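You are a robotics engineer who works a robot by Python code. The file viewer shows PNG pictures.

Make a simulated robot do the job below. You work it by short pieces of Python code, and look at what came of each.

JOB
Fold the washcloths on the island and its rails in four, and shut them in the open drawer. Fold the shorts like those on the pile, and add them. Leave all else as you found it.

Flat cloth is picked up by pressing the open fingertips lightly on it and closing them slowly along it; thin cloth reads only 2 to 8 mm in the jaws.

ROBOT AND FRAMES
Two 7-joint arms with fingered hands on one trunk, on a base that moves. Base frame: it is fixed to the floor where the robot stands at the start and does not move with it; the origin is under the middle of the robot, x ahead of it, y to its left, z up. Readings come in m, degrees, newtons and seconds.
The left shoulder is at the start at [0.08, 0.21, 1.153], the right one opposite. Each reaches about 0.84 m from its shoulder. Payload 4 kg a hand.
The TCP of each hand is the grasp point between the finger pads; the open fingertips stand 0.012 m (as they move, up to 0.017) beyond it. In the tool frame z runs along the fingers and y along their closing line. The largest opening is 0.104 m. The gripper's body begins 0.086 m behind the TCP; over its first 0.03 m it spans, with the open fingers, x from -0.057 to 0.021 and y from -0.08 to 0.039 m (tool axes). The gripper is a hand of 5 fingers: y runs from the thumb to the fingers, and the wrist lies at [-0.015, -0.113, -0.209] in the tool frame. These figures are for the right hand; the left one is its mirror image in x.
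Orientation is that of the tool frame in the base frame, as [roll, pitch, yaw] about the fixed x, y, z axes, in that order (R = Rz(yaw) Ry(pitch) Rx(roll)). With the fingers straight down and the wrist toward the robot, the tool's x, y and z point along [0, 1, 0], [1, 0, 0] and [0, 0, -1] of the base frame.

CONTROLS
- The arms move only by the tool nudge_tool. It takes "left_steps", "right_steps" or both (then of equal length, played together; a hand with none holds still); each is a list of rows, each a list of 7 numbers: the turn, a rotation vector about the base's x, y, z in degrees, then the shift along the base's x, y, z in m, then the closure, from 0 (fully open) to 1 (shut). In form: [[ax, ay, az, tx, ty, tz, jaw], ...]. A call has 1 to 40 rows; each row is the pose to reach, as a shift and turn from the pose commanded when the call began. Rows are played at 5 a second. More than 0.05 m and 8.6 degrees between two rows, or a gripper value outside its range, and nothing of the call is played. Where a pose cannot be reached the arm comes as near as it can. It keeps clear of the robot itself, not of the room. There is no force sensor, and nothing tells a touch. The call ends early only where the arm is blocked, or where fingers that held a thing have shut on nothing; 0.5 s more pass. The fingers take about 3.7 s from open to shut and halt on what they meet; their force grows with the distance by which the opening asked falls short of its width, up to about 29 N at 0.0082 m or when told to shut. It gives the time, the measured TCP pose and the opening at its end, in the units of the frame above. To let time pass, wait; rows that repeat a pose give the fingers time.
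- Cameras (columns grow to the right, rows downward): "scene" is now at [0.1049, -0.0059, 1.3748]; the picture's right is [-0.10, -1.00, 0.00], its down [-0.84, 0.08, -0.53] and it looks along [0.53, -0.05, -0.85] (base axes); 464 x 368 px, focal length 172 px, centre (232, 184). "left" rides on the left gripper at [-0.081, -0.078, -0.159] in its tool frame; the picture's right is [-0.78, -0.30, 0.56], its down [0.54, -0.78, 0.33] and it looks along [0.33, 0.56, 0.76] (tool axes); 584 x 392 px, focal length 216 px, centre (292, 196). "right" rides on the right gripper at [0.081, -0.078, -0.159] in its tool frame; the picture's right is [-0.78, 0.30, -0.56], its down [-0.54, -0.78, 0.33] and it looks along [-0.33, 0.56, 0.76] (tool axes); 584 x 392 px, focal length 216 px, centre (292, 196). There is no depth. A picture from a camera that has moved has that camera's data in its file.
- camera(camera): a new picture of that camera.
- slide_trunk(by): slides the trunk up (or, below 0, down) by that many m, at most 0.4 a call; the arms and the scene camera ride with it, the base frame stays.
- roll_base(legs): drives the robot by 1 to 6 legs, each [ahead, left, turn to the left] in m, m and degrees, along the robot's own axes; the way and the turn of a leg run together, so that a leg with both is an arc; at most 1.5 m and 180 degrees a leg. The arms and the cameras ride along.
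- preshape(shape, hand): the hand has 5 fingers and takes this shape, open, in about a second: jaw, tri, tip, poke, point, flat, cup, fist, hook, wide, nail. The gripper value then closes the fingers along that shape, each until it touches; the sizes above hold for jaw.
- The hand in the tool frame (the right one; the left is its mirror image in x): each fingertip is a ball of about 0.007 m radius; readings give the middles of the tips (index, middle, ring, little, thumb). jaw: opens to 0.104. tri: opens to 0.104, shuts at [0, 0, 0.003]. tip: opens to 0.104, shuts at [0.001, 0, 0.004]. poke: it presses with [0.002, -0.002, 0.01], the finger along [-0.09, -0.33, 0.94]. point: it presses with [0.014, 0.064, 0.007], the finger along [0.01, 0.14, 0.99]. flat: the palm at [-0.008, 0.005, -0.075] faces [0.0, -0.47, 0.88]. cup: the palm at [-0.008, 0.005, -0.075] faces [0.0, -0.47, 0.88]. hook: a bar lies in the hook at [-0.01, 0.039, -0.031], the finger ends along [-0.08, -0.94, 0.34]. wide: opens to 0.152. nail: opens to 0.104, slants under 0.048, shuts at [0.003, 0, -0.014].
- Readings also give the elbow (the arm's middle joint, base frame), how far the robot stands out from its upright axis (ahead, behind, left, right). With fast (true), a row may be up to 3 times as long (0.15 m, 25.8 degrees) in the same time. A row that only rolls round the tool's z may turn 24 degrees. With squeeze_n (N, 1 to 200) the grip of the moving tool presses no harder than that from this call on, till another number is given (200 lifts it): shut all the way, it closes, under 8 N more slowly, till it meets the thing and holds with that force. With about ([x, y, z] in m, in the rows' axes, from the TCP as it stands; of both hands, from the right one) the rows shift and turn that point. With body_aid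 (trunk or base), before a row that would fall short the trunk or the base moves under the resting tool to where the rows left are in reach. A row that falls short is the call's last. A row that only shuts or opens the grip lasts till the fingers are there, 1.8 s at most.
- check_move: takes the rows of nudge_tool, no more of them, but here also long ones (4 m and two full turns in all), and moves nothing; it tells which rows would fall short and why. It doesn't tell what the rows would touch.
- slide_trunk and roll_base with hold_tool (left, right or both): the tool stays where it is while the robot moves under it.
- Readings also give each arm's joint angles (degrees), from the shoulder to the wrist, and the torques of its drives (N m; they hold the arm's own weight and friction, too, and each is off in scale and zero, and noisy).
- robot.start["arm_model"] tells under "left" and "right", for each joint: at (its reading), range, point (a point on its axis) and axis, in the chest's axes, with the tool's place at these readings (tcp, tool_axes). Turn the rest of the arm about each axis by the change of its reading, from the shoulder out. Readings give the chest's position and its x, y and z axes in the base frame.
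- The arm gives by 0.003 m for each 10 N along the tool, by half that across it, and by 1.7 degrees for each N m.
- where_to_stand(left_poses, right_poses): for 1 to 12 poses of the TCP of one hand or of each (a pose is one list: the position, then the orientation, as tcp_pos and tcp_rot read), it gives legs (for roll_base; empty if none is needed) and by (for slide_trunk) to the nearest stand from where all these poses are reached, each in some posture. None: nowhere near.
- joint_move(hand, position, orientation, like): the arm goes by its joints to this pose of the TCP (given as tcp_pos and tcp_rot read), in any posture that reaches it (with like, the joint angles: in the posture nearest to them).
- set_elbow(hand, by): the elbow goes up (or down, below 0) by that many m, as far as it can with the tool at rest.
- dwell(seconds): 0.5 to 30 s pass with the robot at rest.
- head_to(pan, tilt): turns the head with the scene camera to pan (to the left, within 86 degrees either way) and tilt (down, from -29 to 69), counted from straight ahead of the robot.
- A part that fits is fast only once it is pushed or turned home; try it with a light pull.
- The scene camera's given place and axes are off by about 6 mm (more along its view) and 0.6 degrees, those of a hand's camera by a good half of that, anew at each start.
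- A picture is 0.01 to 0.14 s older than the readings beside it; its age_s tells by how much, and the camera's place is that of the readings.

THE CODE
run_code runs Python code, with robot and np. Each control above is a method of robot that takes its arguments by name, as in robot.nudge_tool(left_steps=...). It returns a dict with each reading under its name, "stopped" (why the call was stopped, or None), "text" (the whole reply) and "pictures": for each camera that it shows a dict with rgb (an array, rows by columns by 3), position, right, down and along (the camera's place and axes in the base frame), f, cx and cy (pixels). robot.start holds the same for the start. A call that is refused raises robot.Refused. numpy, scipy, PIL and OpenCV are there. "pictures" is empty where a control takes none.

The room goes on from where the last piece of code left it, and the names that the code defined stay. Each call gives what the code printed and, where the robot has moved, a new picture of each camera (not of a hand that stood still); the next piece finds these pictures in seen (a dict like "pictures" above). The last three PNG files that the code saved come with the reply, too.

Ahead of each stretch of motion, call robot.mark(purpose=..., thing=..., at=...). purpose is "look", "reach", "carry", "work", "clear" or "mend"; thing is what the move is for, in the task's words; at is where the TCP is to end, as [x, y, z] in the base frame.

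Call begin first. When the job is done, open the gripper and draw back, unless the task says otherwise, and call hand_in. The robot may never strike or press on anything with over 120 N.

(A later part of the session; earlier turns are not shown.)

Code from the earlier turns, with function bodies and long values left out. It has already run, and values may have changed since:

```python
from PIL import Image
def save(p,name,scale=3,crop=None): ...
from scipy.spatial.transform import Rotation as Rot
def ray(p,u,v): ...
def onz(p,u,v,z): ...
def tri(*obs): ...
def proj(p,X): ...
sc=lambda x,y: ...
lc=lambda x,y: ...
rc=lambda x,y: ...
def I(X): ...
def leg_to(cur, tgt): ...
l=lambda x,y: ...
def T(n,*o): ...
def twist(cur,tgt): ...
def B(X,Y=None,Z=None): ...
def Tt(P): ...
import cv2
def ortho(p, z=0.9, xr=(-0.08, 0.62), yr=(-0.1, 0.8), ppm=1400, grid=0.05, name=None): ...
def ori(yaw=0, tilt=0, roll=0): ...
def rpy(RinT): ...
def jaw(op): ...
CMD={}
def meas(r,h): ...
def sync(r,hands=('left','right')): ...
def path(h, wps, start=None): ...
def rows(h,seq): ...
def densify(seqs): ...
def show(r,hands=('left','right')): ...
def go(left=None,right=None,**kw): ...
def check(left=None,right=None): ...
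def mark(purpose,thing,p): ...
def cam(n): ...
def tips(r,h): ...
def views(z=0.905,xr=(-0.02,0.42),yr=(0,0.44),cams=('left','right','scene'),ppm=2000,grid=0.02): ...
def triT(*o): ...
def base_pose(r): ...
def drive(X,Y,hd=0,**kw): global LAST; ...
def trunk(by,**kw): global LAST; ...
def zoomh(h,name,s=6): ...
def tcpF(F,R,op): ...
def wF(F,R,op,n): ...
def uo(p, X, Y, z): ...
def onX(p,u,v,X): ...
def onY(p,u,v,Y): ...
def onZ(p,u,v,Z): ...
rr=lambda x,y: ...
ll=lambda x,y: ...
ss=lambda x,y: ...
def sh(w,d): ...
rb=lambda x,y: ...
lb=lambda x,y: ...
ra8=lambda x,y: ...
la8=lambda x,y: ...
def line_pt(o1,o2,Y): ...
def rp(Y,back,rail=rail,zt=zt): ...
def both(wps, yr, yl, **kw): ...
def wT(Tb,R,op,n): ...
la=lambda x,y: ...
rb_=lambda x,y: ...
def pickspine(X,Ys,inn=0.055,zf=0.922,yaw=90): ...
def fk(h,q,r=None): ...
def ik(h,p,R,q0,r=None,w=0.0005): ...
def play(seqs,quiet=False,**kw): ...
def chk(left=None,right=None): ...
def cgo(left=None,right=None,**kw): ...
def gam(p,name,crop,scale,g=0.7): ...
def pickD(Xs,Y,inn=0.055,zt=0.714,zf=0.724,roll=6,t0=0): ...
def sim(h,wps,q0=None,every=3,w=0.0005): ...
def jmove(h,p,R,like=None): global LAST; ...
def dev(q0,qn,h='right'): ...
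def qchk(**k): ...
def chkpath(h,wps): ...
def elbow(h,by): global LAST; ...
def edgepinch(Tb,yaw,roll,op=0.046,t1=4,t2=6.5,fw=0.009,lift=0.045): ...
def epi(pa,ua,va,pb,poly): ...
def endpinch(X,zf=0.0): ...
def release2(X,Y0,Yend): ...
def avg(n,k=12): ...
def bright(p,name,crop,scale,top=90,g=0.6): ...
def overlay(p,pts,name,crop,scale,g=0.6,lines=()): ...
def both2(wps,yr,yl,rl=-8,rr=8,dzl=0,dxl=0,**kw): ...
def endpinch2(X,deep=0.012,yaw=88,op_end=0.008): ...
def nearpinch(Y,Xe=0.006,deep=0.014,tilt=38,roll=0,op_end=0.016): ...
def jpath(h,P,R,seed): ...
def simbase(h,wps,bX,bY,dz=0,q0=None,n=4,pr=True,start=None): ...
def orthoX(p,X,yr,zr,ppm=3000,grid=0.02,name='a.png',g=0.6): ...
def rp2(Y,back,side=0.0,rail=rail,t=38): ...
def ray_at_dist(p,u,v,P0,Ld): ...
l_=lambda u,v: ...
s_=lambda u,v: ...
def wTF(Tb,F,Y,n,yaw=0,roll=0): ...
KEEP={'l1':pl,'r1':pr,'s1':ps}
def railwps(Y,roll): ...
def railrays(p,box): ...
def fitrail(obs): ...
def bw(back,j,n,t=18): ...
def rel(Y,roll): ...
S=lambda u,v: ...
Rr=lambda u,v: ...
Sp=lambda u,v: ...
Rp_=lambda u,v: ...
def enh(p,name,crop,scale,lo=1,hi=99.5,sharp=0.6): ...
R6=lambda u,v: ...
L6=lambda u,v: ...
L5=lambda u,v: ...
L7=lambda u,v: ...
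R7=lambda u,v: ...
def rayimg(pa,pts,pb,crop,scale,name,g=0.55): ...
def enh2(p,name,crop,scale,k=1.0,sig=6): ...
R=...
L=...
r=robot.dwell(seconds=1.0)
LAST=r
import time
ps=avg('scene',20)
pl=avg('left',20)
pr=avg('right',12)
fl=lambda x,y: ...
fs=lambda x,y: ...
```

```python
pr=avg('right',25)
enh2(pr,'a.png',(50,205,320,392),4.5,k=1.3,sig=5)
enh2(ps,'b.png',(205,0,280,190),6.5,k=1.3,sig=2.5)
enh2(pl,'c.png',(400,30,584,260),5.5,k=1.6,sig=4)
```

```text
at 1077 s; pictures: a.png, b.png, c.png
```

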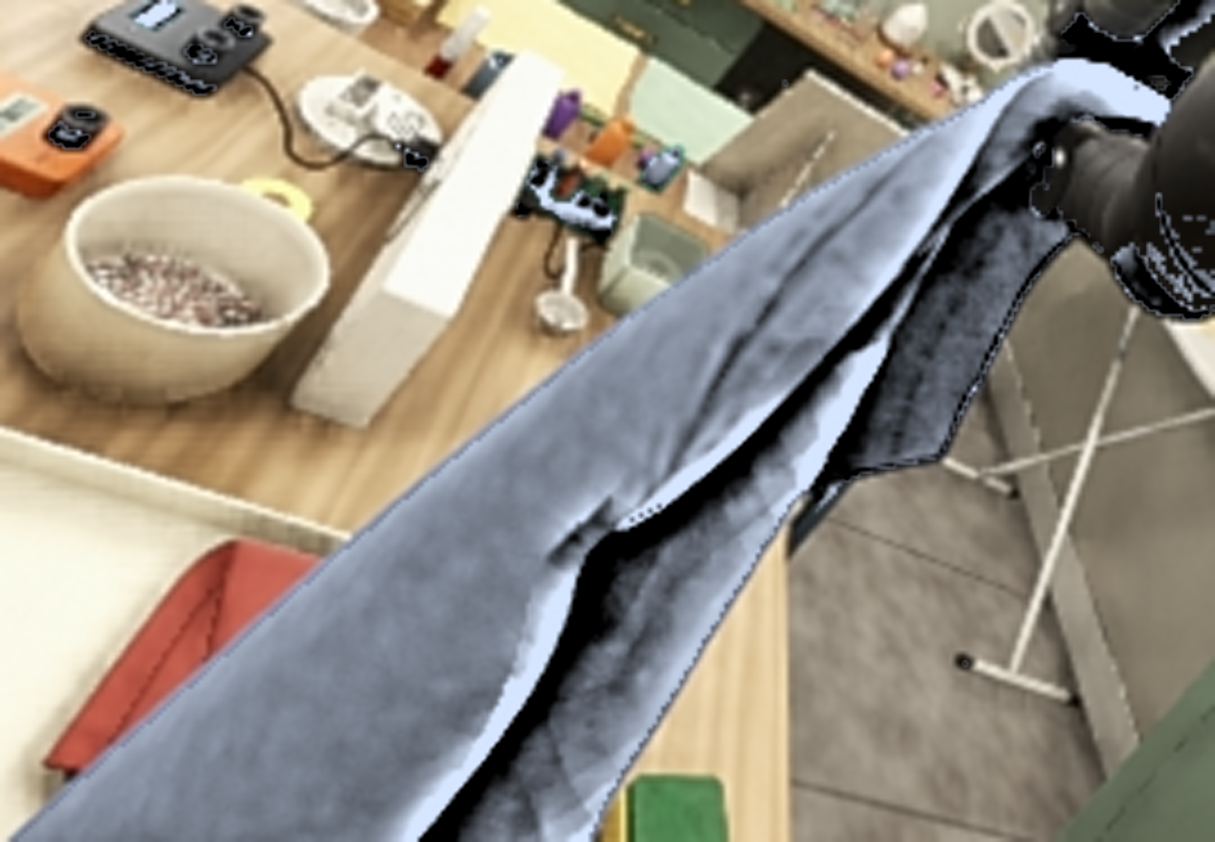

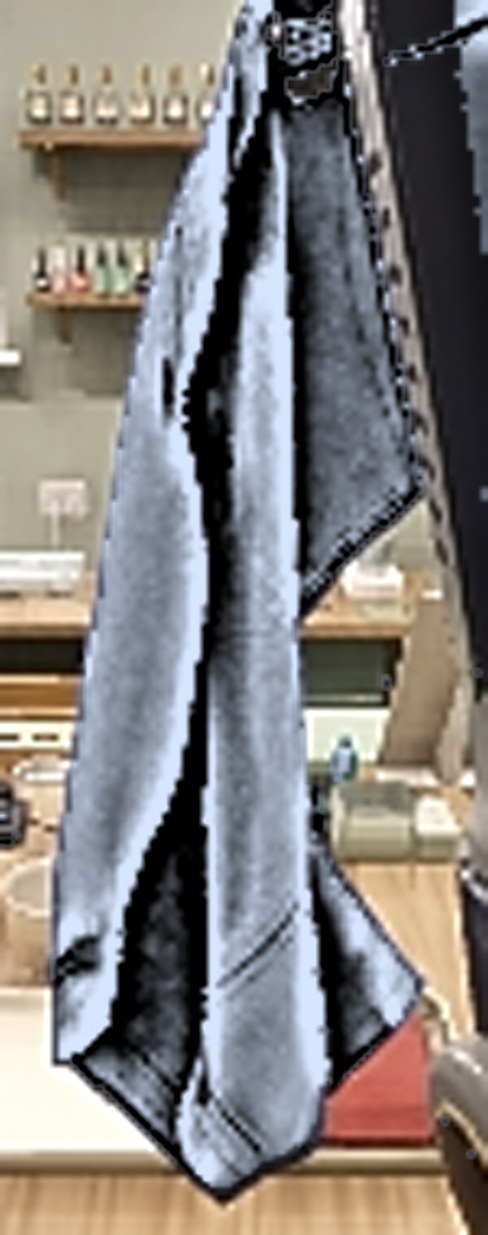

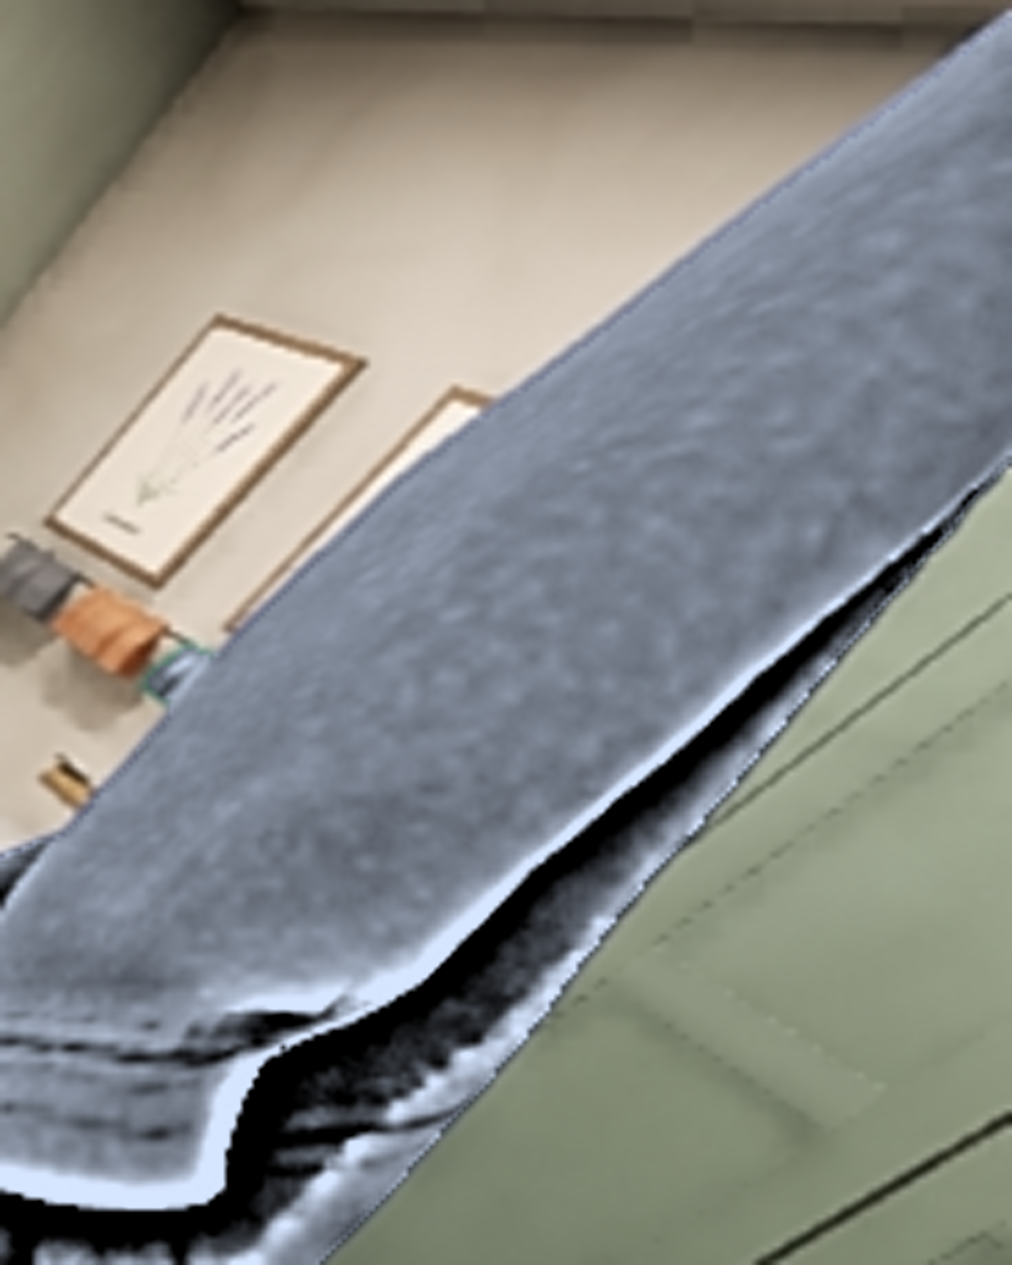

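```python
def frame(z,y):
    z=np.array(z,float);z/=np.linalg.norm(z);y=np.array(y,float);y-=z*(y@z);y/=np.linalg.norm(y)
    return Rot.from_matrix(np.c_[np.cross(y,z),y,z])
def segd(a,b,c,d):
    t=np.linspace(0,1,15)[:,None];P=a+(b-a)*t;Q=c+(d-c)*t
    return np.linalg.norm(P[:,None]-Q[None],axis=2).min()
def armpts(h,q):
    p,R,pts=fk(h,q); c=p+R.apply([0.081 if h=='right' else -0.081,-0.078,-0.159])
    return [(pts[1],pts[3]),(pts[3],pts[5]),(pts[5],p),(c,c+1e-4)]
def clear(ql,qr):
    return np.array([[segd(*a,*b) for b in armpts('right',qr)] for a in armpts('left',ql)]).round(2)
RA=frame((0.88,0.27,-0.38),(0.22,-0.94,-0.2))
Apt=np.array([0.156,0.442,1.173]); TA=Apt+0.02*np.array([0.6,0.46,-0.66])+0.016*np.array([0.5,-0.1,0.86])+0.008*np.array([0.35,-0.89,-0.3])
print(TA,RA.as_matrix().round(2))
pre=TA-0.065*RA.apply([0,0,1])
L=[((0.135,0.56,1.16),ori(-20,38,-8),jaw(0.05),9),(pre,RA,jaw(0.045),11)]
print((CMD['left'][1].inv()*L[0][1]).magnitude()*57.3,(L[0][1].inv()*RA).magnitude()*57.3)
q=sim('left',L+[(TA,RA,None,4)],every=3)
print(clear(q,np.array(LAST['right_joint angles'])))
print(chkpath('left',L+[(TA,RA,None,4)]))
```

```text
[0.1788 0.4425 1.1712] [[ 0.42  0.21  0.88]
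 [-0.09 -0.96  0.27]
 [ 0.9  -0.2  -0.38]]
63.5988379981065 91.3399698826358
[0.17 0.57 1.13] [ 14.  36.   9. 111.  52. -85.  21.] 0.0 elb [-0.13  0.66  0.92] wr [-0.    0.73  1.19]
[0.15 0.57 1.14] [ 16.  41.   3. 118.  46. -90.  11.] 0.0 elb [-0.11  0.67  0.94] wr [-0.03  0.71  1.22]
[0.14 0.56 1.16] [ 17.  46.  -4. 123.  40. -94.   1.] 0.0 elb [-0.09  0.68  0.95] wr [-0.05  0.68  1.25]
[0.13 0.53 1.17] [ 16.  54. -14. 123.  38. -98. -11.] 0.0 elb [-0.07  0.69  0.99] wr [-0.06  0.63  1.28]
[0.12 0.48 1.19] [  12.   64.  -27.  121.   32. -101.  -20.] 0.0 elb [-0.03  0.68  1.03] wr [-0.06  0.56  1.3 ]
[0.12 0.44 1.19] [   8.   73.  -39.  117.   30. -103.  -31.] 0.0 elb [-0.01  0.67  1.08] wr [-0.07  0.5   1.31]
[0.13 0.43 1.19] [   8.   77.  -45.  115.   31. -101.  -41.] 0.0 elb [-0.    0.68  1.09] wr [-0.07  0.48  1.31]
[0.18 0.44 1.17] [ 13.  72. -46. 109.  30. -91. -48.] 0.0 elb [-0.02  0.7   1.07] wr [-0.02  0.49  1.29]
[[0.4  0.42 0.5  0.48]
 [0.22 0.19 0.26 0.24]
 [0.2  0.18 0.26 0.24]
 [0.21 0.21 0.35 0.34]]
(True, 'every row is in reach\nleft fingertips at the last pose, as now bent (base frame): [[1.127, 0.269, 1.154], [1.127, 0.261, 1.171], [1.139, 0.3')
at 1077 s; pictures: scene
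```

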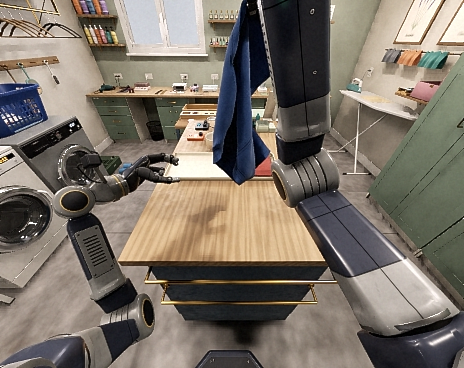

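```python
pre=TA-0.075*RA.apply([0,0,1])
L=[((0.125,0.555,1.16),ori(-20,38,-8),jaw(0.05),9),(pre,RA,jaw(0.045),12)]
mark('reach','shorts',TA)
r=cgo(left=L); show(r,('left',))
time.sleep(0.5)
ps=avg('scene',15); pl=avg('left',20)
gam(pl,'a.png',(200,80,460,330),4.5,0.45)
enh2(pl,'b.png',(270,100,450,280),6,k=1.0,sig=6)
gam(ps,'c.png',(185,100,285,195),10,0.45)
```

```text
left T [0.1122 0.4226 1.1997] err mm [-0.3  0.4 -0.1] rot err [-0.3  0.  -0.1] open 0.0452 q [   7.   79.  -45.  117.   32. -105.  -38.] elbow [0.   0.67 1.11]
left T [0.1122 0.4226 1.1997] err mm [-0.3  0.4 -0.1] rot err [-0.3  0.  -0.1] open 0.0452 q [   7.   79.  -45.  117.   32. -105.  -38.] elbow [0.   0.67 1.11]
at 1083 s; pictures: scene, left, a.png, b.png, c.png
```

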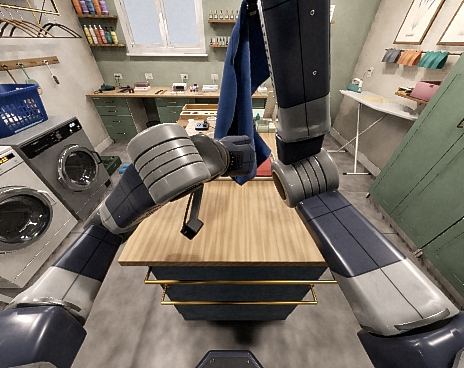

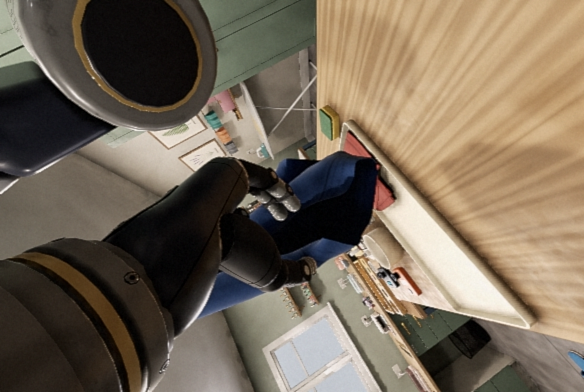

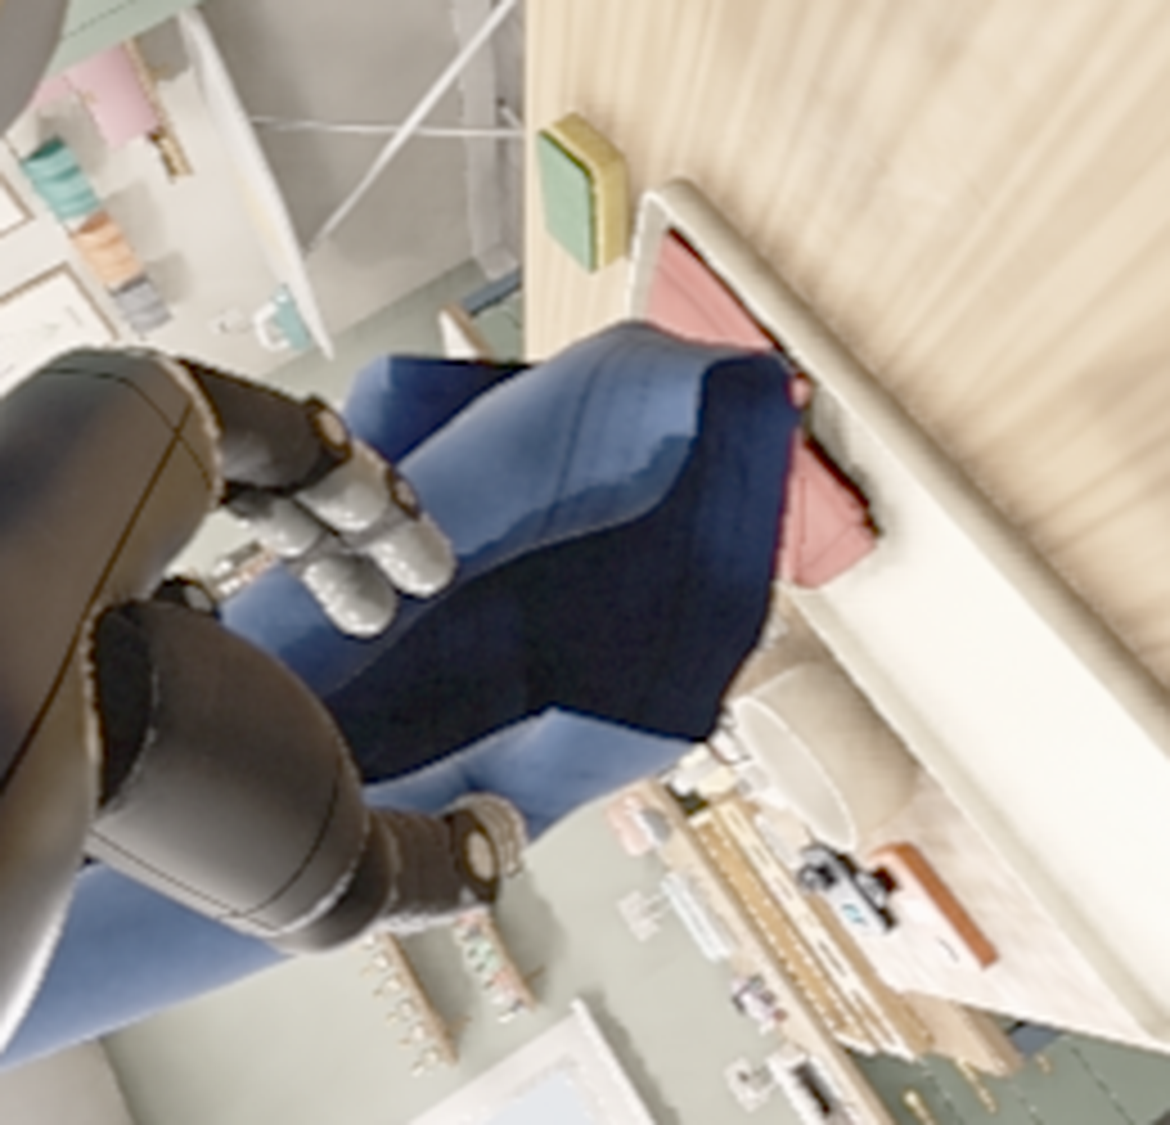

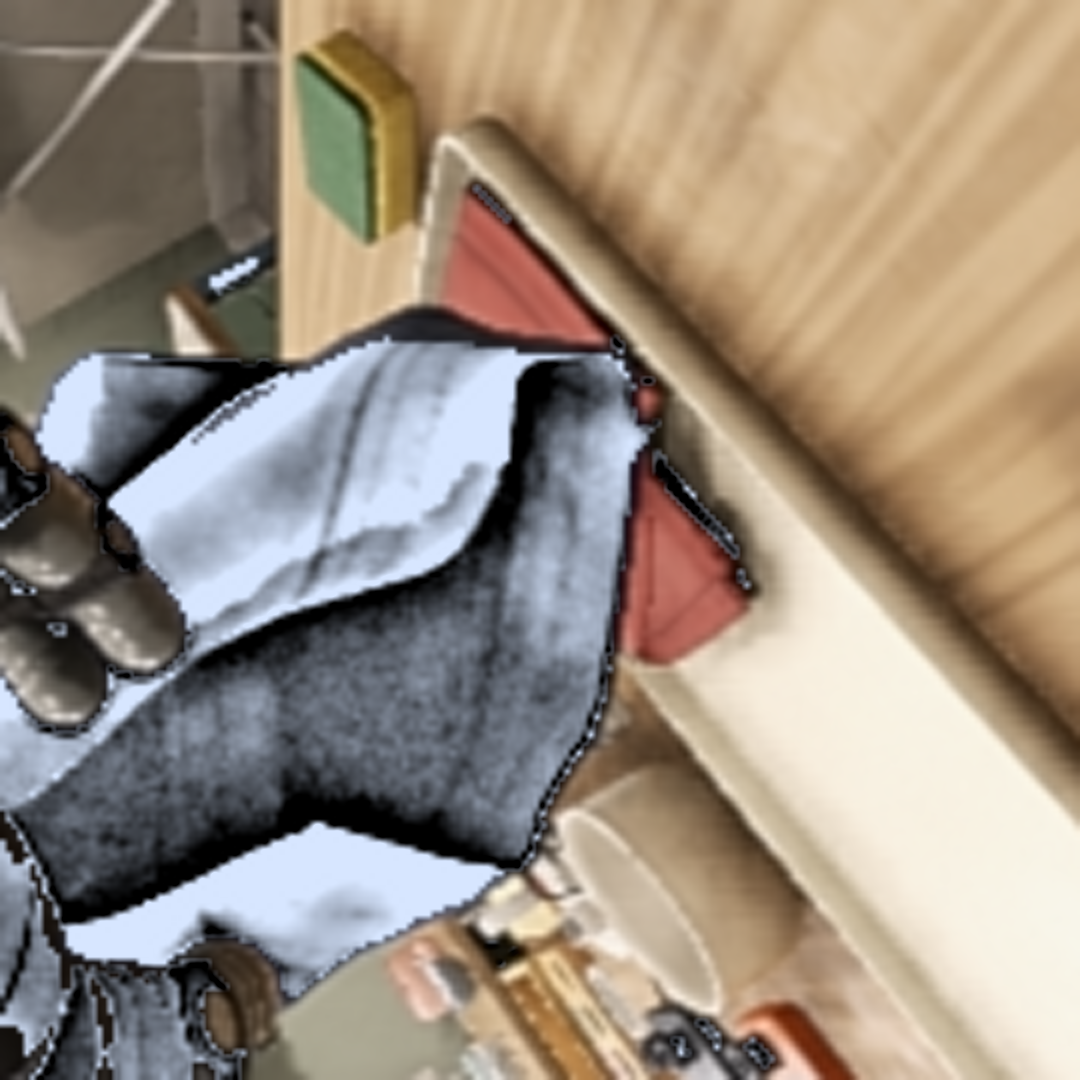

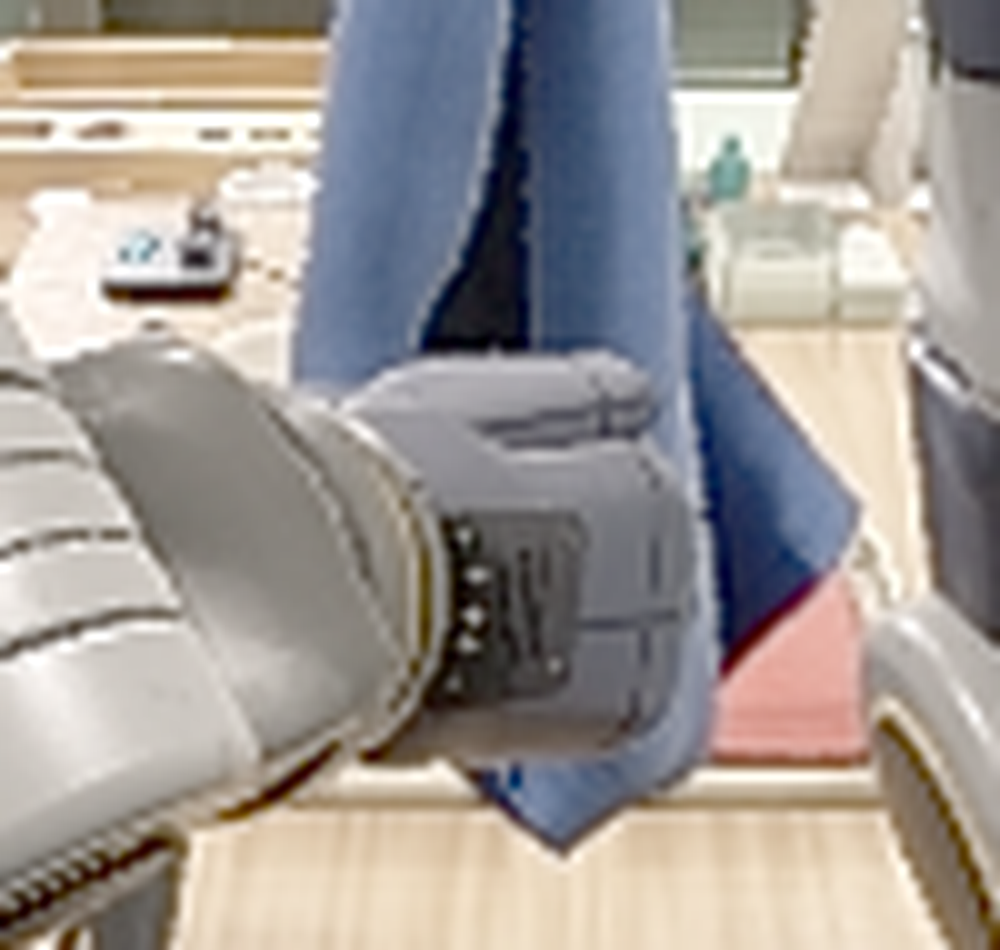

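```python
pl=avg('left',50); KEEP['l12']=pl
l11=KEEP['l11']; s11=KEEP['s11']
print('A',triT((pl,322.7,237.3),(l11,*fl(808,610))),triT((pl,322.7,237.3),(l11,*fl(808,610)),(s11,*fs(195,590))))
print('A epi',epi(pl,322.7,237.3,l11,[fl(700,632),fl(780,625),fl(812,600),fl(825,520)]))
print('Lc',epi(pl,356.7,244.9,l11,[fl(560,612),fl(370,568),fl(255,592),fl(235,630)]))
print('mid edge',epi(pl,340,241,l11,[fl(780,625),fl(700,632),fl(560,612),fl(370,568)]))
print('band',epi(pl,303,247,l11,[fl(812,600),fl(825,520),fl(860,440),fl(960,390),fl(1050,345)]))
print('ridge up',epi(pl,284,253.5,l11,[fl(812,600),fl(825,520),fl(860,440),fl(960,390),fl(1050,345),fl(1200,200)]))
print('cone edge',epi(pl,320,202,s11,[fs(385,400),fs(380,600),fs(335,760),fs(335,800)]),epi(pl,345,192,s11,[fs(385,400),fs(380,600),fs(335,760),fs(335,800),fs(400,880)]))
im=np.asarray(pl['rgb'])[150:285,255:390].astype(float); g=np.log(im[...,2]+im[...,1]+2); 
o=np.clip((g-np.percentile(g,1))/(np.percentile(g,45)-np.percentile(g,1)),0,1)*255
Image.fromarray(cv2.resize(o,None,fx=8,fy=8,interpolation=cv2.INTER_CUBIC).clip(0,255).astype('uint8')).save('a.png')
gam(pl,'b.png',(270,215,370,280),11,0.6)
print(tips(LAST,'left').round(3))
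```

```text
A (array([0.16 , 0.431, 1.171]), [0.0018, 0.0018]) (array([0.157, 0.437, 1.172]), [0.006, 0.0019, 0.0054])
A epi (array([0.163, 0.43 , 1.172]), 0.0)
Lc (array([0.176, 0.455, 1.143]), 0.0001)
mid edge (array([0.161, 0.443, 1.159]), 0.0)
band (array([0.175, 0.426, 1.196]), 0.0001)
ridge up (array([0.173, 0.421, 1.219]), 0.0002)
cone edge (array([0.105, 0.411, 1.164]), 0.0) (array([0.128, 0.408, 1.132]), 0.0001)
[[0.118 0.396 1.184]
 [0.126 0.394 1.201]
 [0.073 0.412 1.245]
 [0.072 0.411 1.257]
 [0.109 0.454 1.205]]
at 1083 s; pictures: a.png, b.png
```

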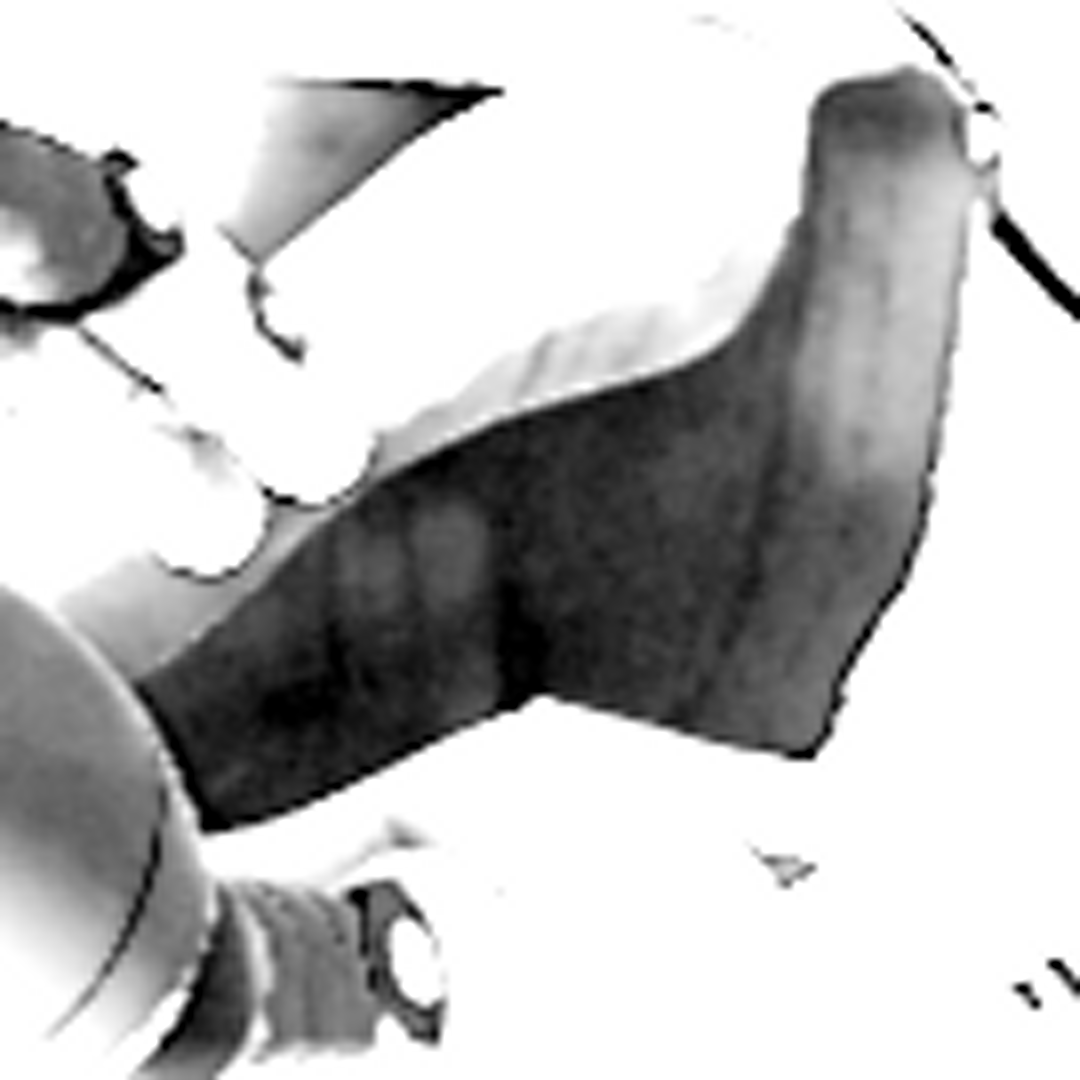

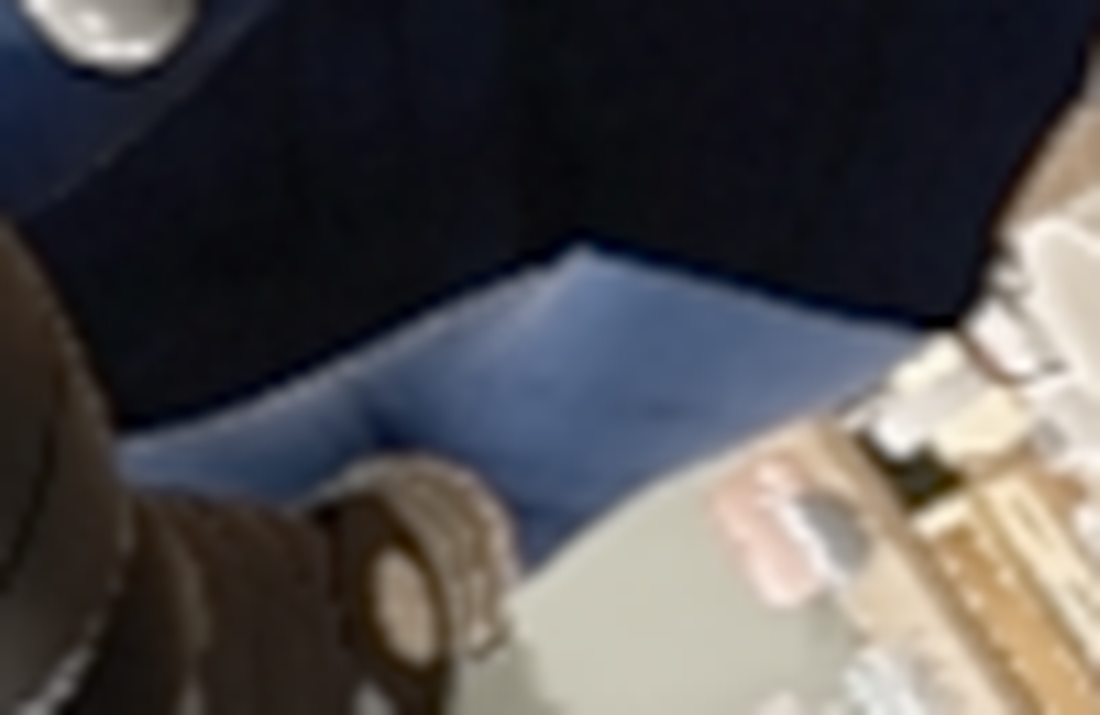

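```python
poly11=[fl(575,640),fl(567,700),fl(572,790),fl(595,880),fl(625,965)]
for uv in [(318,228),(317,220),(316,212),(318,203),(330,199),(343,195),(351,185),(355,176),(358,161)]:
    print(uv,epi(pl,*uv,l11,poly11))
poly12=[(322,237),(318,228),(316,212),(318,203),(330,199),(343,195),(351,185),(355,176),(358,161)]
for q in poly11: print('l11',np.round(q),epi(l11,*q,pl,poly12))
print(Tt(pl['position']))
rayimg(l11,poly11+[fl(900,520),fl(1085,510)],pl,(255,150,390,285),8,'a.png',g=0.35)
```

```text
(318, 228) (array([0.182, 0.421, 1.152]), 0.0171)
(317, 220) (array([0.188, 0.41 , 1.148]), 0.0165)
(316, 212) (array([0.194, 0.399, 1.143]), 0.0158)
(318, 203) (array([0.201, 0.386, 1.135]), 0.013)
(330, 199) (array([0.202, 0.388, 1.126]), 0.0045)
(343, 195) (array([0.191, 0.394, 1.116]), 0.0001)
(351, 185) (array([0.177, 0.392, 1.105]), 0.0)
(355, 176) (array([0.166, 0.388, 1.098]), 0.0001)
(358, 161) (array([0.155, 0.377, 1.088]), 0.0002)
l11 [407. 251.] (array([0.201, 0.389, 1.122]), 0.0001)
l11 [406. 260.] (array([0.19 , 0.394, 1.116]), 0.0)
l11 [407. 273.] (array([0.178, 0.392, 1.106]), 0.0001)
l11 [410. 286.] (array([0.166, 0.387, 1.097]), 0.0001)
l11 [414. 298.] (array([0.155, 0.378, 1.089]), 0.0001)
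[-0.0777  0.4627  1.2014]
at 1083 s; pictures: a.png
```

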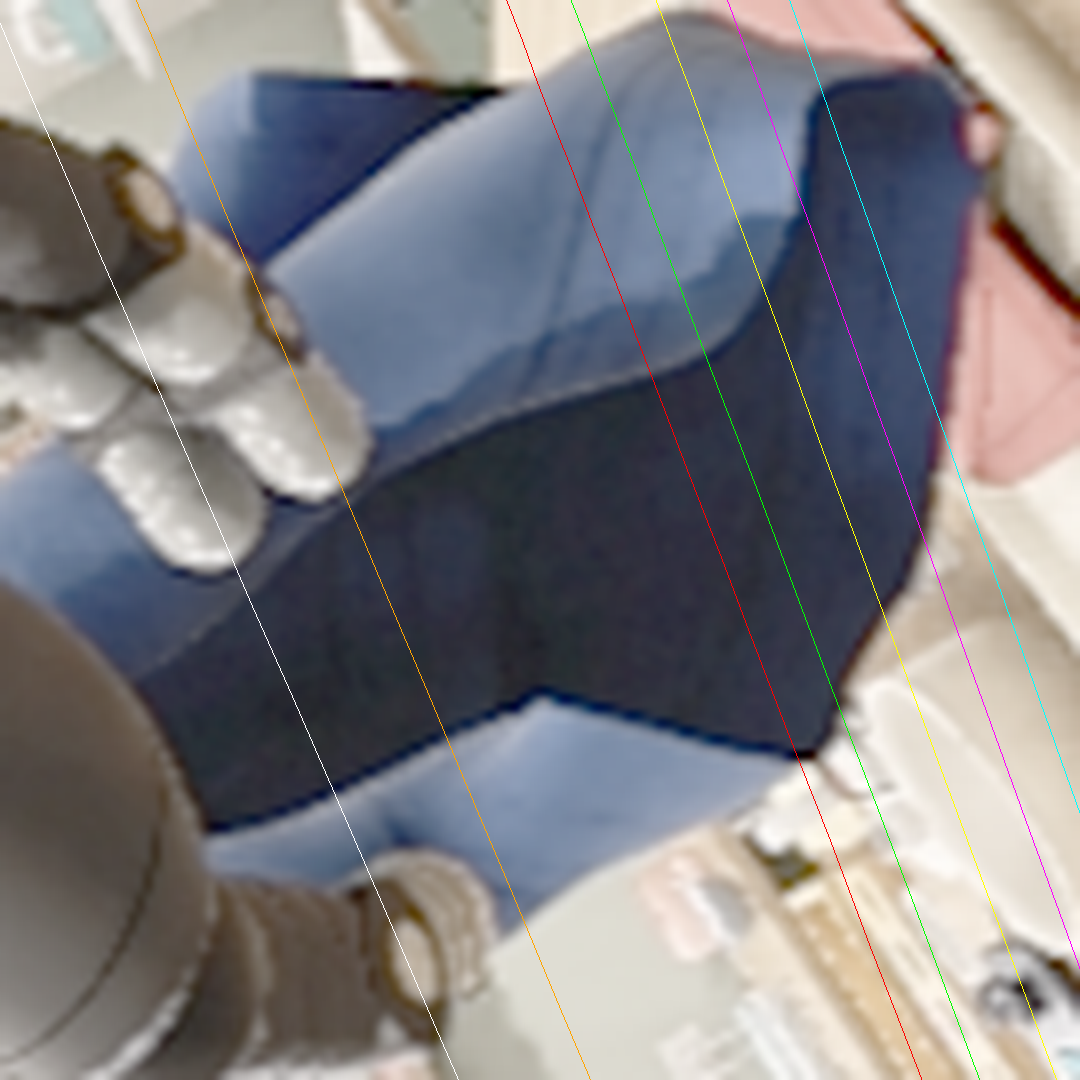

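```python
RA=frame((0.91,0.08,-0.40),(0.05,-1,-0.05))
TA=np.array([0.187,0.434,1.172])
r=cgo(left=[(TA-0.04*RA.apply([0,0,1]),RA,jaw(0.042),3),(TA,RA,jaw(0.04),4)]); show(r,('left',))
time.sleep(0.4)
pl=avg('left',20)
gam(pl,'a.png',(220,130,400,310),6,0.4)
print(tips(LAST,'left').round(3))
print('A predicted',proj(pl,B((0.161,0.432,1.172))),'Lc',proj(pl,B((0.176,0.455,1.143))),'band',proj(pl,B((0.175,0.426,1.196))))
```

```text
left T [0.1872 0.4352 1.1718] err mm [ 0.2  1.2 -0.2] rot err [ 0.1  0.3 -0.1] open 0.041 q [ 16.  65. -41. 110.  38. -81. -55.] elbow [-0.04  0.71  1.04]
left T [0.1872 0.4352 1.1718] err mm [ 0.2  1.2 -0.2] rot err [ 0.1  0.3 -0.1] open 0.041 q [ 16.  65. -41. 110.  38. -81. -55.] elbow [-0.04  0.71  1.04]
[[0.189 0.409 1.16 ]
 [0.196 0.408 1.177]
 [0.146 0.437 1.218]
 [0.146 0.437 1.23 ]
 [0.188 0.465 1.172]]
A predicted [286.5701 222.2199] Lc [333.5516 238.9866] band [261.5031 233.6145]
at 1089 s; pictures: scene, left, a.png
```

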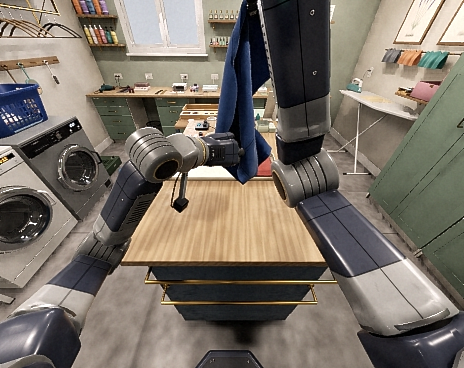

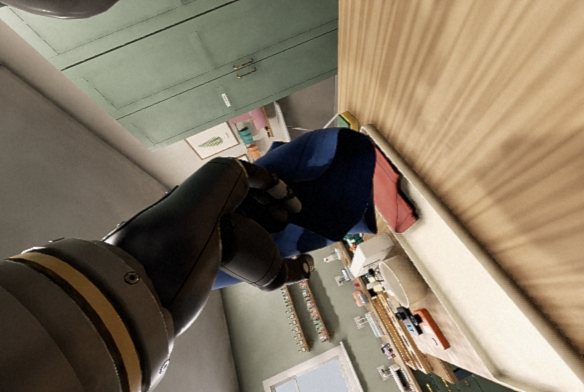

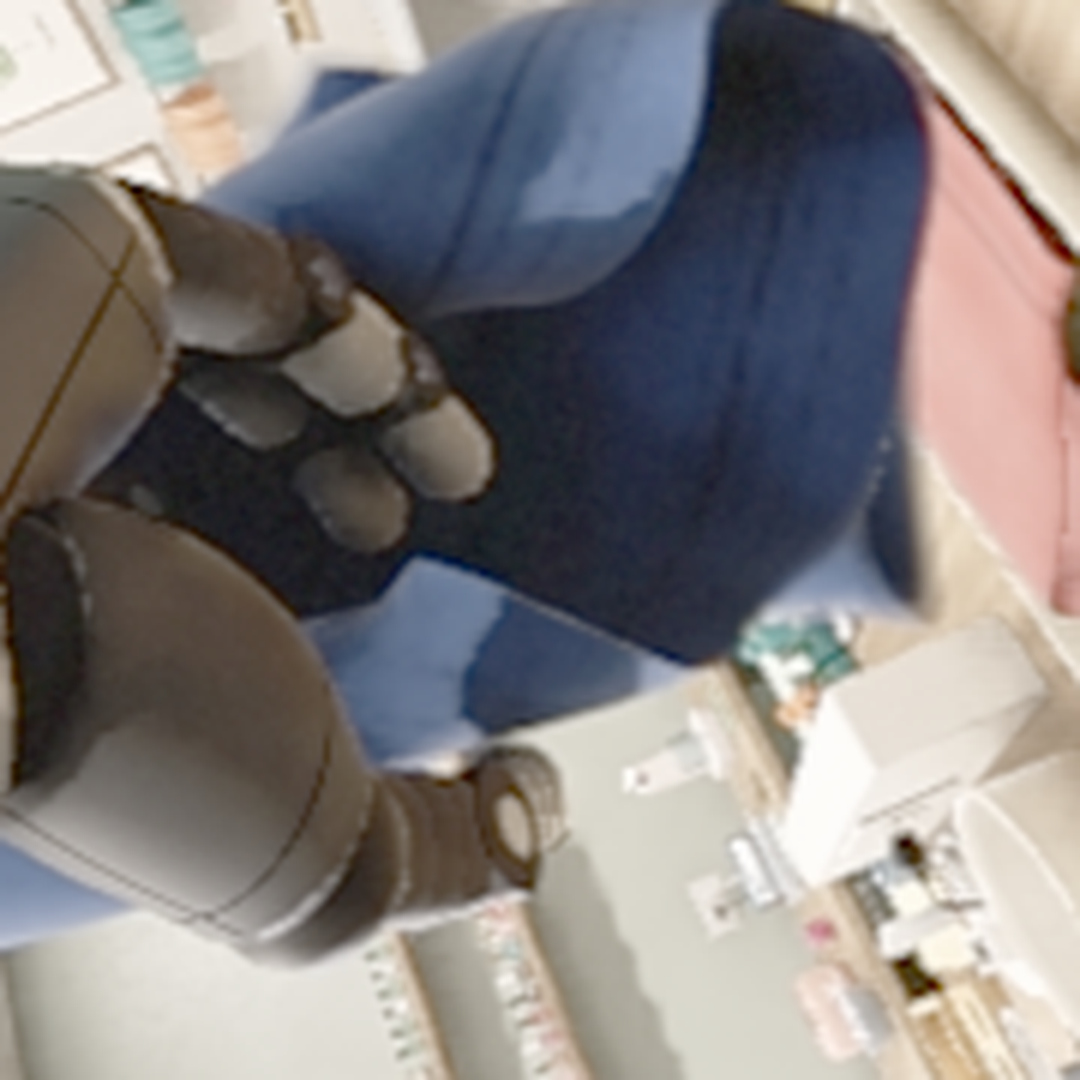

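```python
T2=np.array([0.189,0.433,1.177])
r=cgo(left=[(T2,RA,jaw(0.032),2),(T2,RA,jaw(0.010),4),(None,None,1,2),(None,None,1,1)],squeeze_n=15); show(r,('left',))
pl=avg('left',20)
gam(pl,'a.png',(220,130,400,310),6,0.4)
```

```text
left T [0.1892 0.4345 1.177 ] err mm [0.2 1.5 0. ] rot err [-0.   0.3 -0.3] open 0.006 q [ 16.  66. -40. 109.  38. -81. -55.] elbow [-0.03  0.71  1.04]
left T [0.1892 0.4345 1.177 ] err mm [0.2 1.5 0. ] rot err [-0.   0.3 -0.3] open 0.006 q [ 16.  66. -40. 109.  38. -81. -55.] elbow [-0.03  0.71  1.04]
at 1093 s; pictures: scene, left, a.png
```

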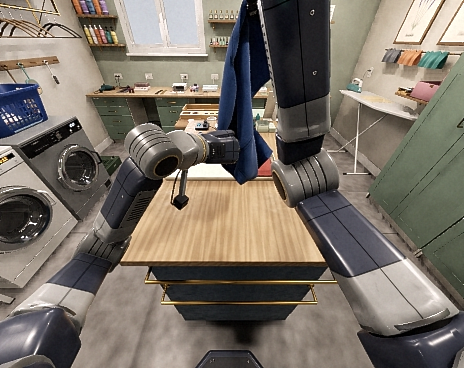

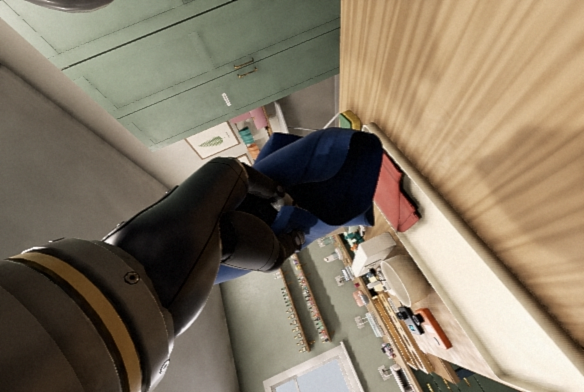

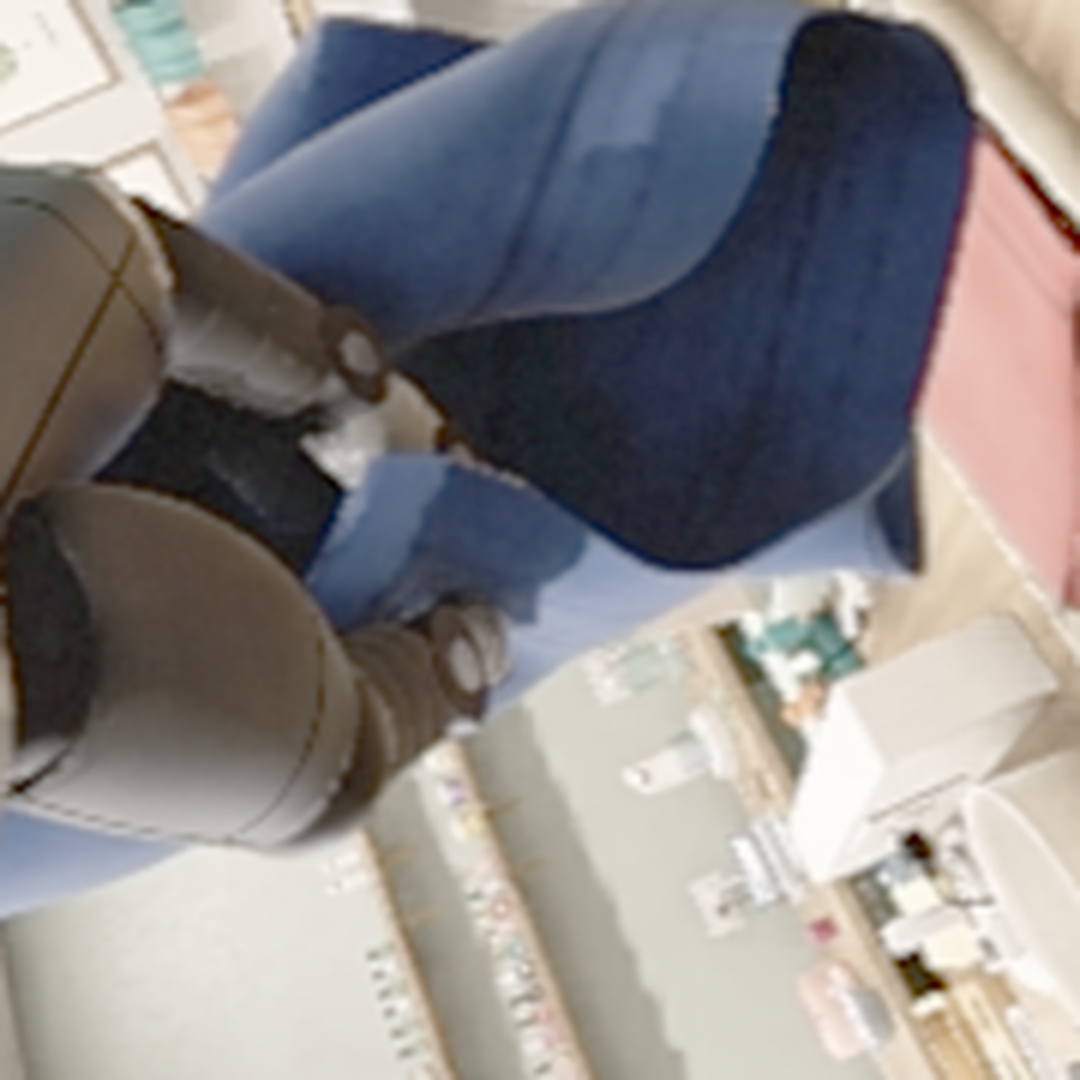

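```python
Lp=[np.array(x) for x in [(0.195,0.47,1.22),(0.20,0.50,1.30),(0.20,0.50,1.385)]]
Rp=[Lp[0]+[0.07,-0.20,0.195],Lp[1]+[0.10,-0.265,0.02],Lp[2]+[0.085,-0.20,-0.19]]
L=[(Lp[0],ori(-80,15,45),None,5),(Lp[1],ori(-72,33,20),None,5),(Lp[2],ori(-65,45,0),None,6),(None,None,None,10)]
R=[(Rp[0],ori(4,48,0),None,5),(Rp[1],ori(8,40,18),None,5),(Rp[2],ori(0,24,50),None,6),(Rp[2]+[0,0,-0.002],ori(0,22,54),jaw(0.03),3),(Rp[2]+[-0.035,-0.04,0.0],ori(-3,14,64),jaw(0.045),3),((0.19,0.27,1.15),ori(-12,5,78),jaw(0.05),4)]
print((CMD['left'][1].inv()*L[0][1]).magnitude()*57.3)
a,b=path('left',L),path('right',R)
print([round(float(np.linalg.norm(x[0]-y[0])),3) for x,y in zip(a,b)])
ql=np.array(LAST['left_joint angles']);qr=np.array(LAST['right_joint angles'])
for i,(x,y) in enumerate(zip(a,b)):
    ql,e1=ik('left',x[0],x[1],ql,w=0.0005); qr,e2=ik('right',y[0],y[1],qr,w=0.0005)
    if i%3==2: print(ql.round(0),qr.round(0),fk('right',qr)[2][3].round(2),clear(ql,qr).min())
print(chkpath('left',L),chkpath('right',R))
```

```text
28.165908774687686
[0.299, 0.293, 0.289, 0.289, 0.288, 0.285, 0.283, 0.283, 0.284, 0.284, 0.279, 0.274, 0.273, 0.278, 0.285, 0.289, 0.289, 0.29, 0.29, 0.295, 0.305, 0.31, 0.311, 0.317, 0.325, 0.329]
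[ 16.  69. -31. 103.  47. -85. -47.] [ -9.  98. -10.  75.  -6. -89.   9.] [0.01 0.25 1.2 ] 0.25
[ 16.  74. -21.  95.  57. -89. -41.] [ -2.  91.   0.  78.   5. -86.   1.] [0.01 0.21 1.16] 0.28
[ 16.  81. -12.  82.  67. -92. -35.] [  1.  85.  11.  75.  18. -85.  -5.] [0.01 0.2  1.13] 0.28
[ 15.  88.  -6.  71.  72. -92. -30.] [ -1.  76.  18.  78.  25. -87.  -3.] [-0.    0.21  1.08] 0.27
[ 14.  94.  -2.  62.  75. -92. -27.] [ -7.  65.  24.  81.  30. -86.   3.] [-0.03  0.24  1.03] 0.28
[ 13.  93.  -1.  60.  76. -91. -25.] [ -7.  65.  27.  79.  33. -87.   6.] [-0.03  0.24  1.03] 0.29
[ 13.  93.  -1.  60.  76. -91. -25.] [ -5.  64.  32.  80.  37. -94.  12.] [-0.03  0.23  1.03] 0.31
[ 13.  93.  -1.  60.  76. -91. -25.] [ -9.  55.  40.  95.  40. -98.  23.] [-0.06  0.25  0.99] 0.32
(True, 'every row is in reach\nleft fingertips at the last pose, as now bent (base frame): [[1.207, 0.279, 1.389], [1.218, 0.264, 1.389], [1.273, 0.2') (True, 'every row is in reach\nright fingertips at the last pose, as now bent (base frame): [[0.998, 0.224, 1.156], [0.993, 0.225, 1.139], [0.987, 0.')
at 1093 s; pictures: scene
```

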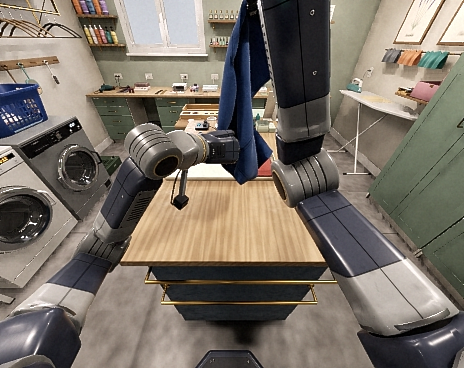

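```python
def swivel(h,q):
    p,R_,pts=fk(h,q); S,E,W=pts[1],pts[3],pts[5]; u=(W-S)/np.linalg.norm(W-S)
    d=np.array([0,0,-1.])-u*(-u[2]); d/=np.linalg.norm(d); o=np.cross(u,d)*(1 if h=='left' else -1)
    e=E-S; return np.degrees(np.arctan2(e@o,e@d)),o.round(2),S.round(2),E.round(2),W.round(2)
print(swivel('right',np.array(LAST['right_joint angles'])),swivel('left',np.array(LAST['left_joint angles'])))
print(swivel('right',np.array([37,104,-45,89,51,-78,45.])),swivel('right',qr))
```

```text
(np.float64(27.35725196184594), array([ 0.54, -0.84, -0.  ]), array([-0.29,  0.2 ,  1.18]), array([-0.  ,  0.28,  1.23]), array([-0.01,  0.38,  1.52])) (np.float64(38.74705077981037), array([0.31, 0.95, 0.  ]), array([-0.29,  0.62,  1.18]), array([-0.03,  0.71,  1.04]), array([-0.  ,  0.53,  1.28]))
(np.float64(64.96848473927352), array([ 0.07, -1.  , -0.  ]), array([-0.29,  0.2 ,  1.18]), array([-0.06,  0.01,  1.24]), array([0.01, 0.22, 1.44])) (np.float64(-31.39825331221494), array([-0.32, -0.95, -0.  ]), array([-0.29,  0.2 ,  1.18]), array([-0.09,  0.27,  0.96]), array([0.03, 0.09, 1.17]))
at 1093 s; pictures: none, as the robot has not moved
```

```python
mark('reach','shorts',(0.19,0.27,1.15))
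r=robot.set_elbow(hand='right',by=0.08); LAST=r; print(r['stopped'],swivel('right',np.array(r['right_joint angles'])),np.round(r['right_joint angles']))
ql=np.array(LAST['left_joint angles']);qr=np.array(LAST['right_joint angles'])
for i,(x,y) in enumerate(zip(a,b)):
    qr,e2=ik('right',y[0],y[1],qr,w=0.0005)
    if i%5==4: print(qr.round(0),round(swivel('right',qr)[0]))
r=cgo(left=L,right=R); show(r); print(swivel('right',np.array(r['right_joint angles']))[0])
time.sleep(1.5)
ps=avg('scene',12); pr=avg('right',15); pl=avg('left',12)
gam(ps,'a.png',(160,50,300,215),6.5,0.45)
gam(pr,'b.png',(0,80,330,392),3.6,0.45)
```

```text
None (np.float64(53.746921356491235), array([ 0.54, -0.84, -0.  ]), array([-0.29,  0.2 ,  1.18]), array([-0.  ,  0.2 ,  1.27]), array([-0.01,  0.38,  1.52])) [ -3. 112. -37.  69.   8. -93.  30.]
[ 13.  97. -23.  79.  20. -84.  20.] 31
[ 18.  82. -10.  75.  41. -77.   7.] 11
[ 12.  62.  -5.  81.  48. -75.  17.] 4
[ 12.  60.  -0.  79.  55. -77.  21.] 0
[ 13.  41.   7. 101.  59. -81.  39.] -5
left T [0.2006 0.5012 1.3852] err mm [0.6 1.2 0.2] rot err [-0.1 -0.  -0.2] open 0.004 q [ 13.  94.  -1.  61.  77. -92. -25.] elbow [0.   0.69 1.18]
right T [0.19   0.2707 1.1496] err mm [ 0.   0.7 -0.4] rot err [0.1 0.1 0. ] open 0.0495 q [ 13.  37.   8. 104.  59. -80.  43.] elbow [-0.13  0.17  0.92]
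left T [0.2006 0.5012 1.3852] err mm [0.6 1.2 0.2] rot err [-0.1 -0.  -0.2] open 0.004 q [ 13.  94.  -1.  61.  77. -92. -25.] elbow [0.   0.69 1.18]
right T [0.19   0.2707 1.1496] err mm [ 0.   0.7 -0.4] rot err [0.1 0.1 0. ] open 0.0495 q [ 13.  37.   8. 104.  59. -80.  43.] elbow [-0.13  0.17  0.92]
-4.906594737323466
at 1109 s; pictures: scene, right, left, a.png, b.png
```

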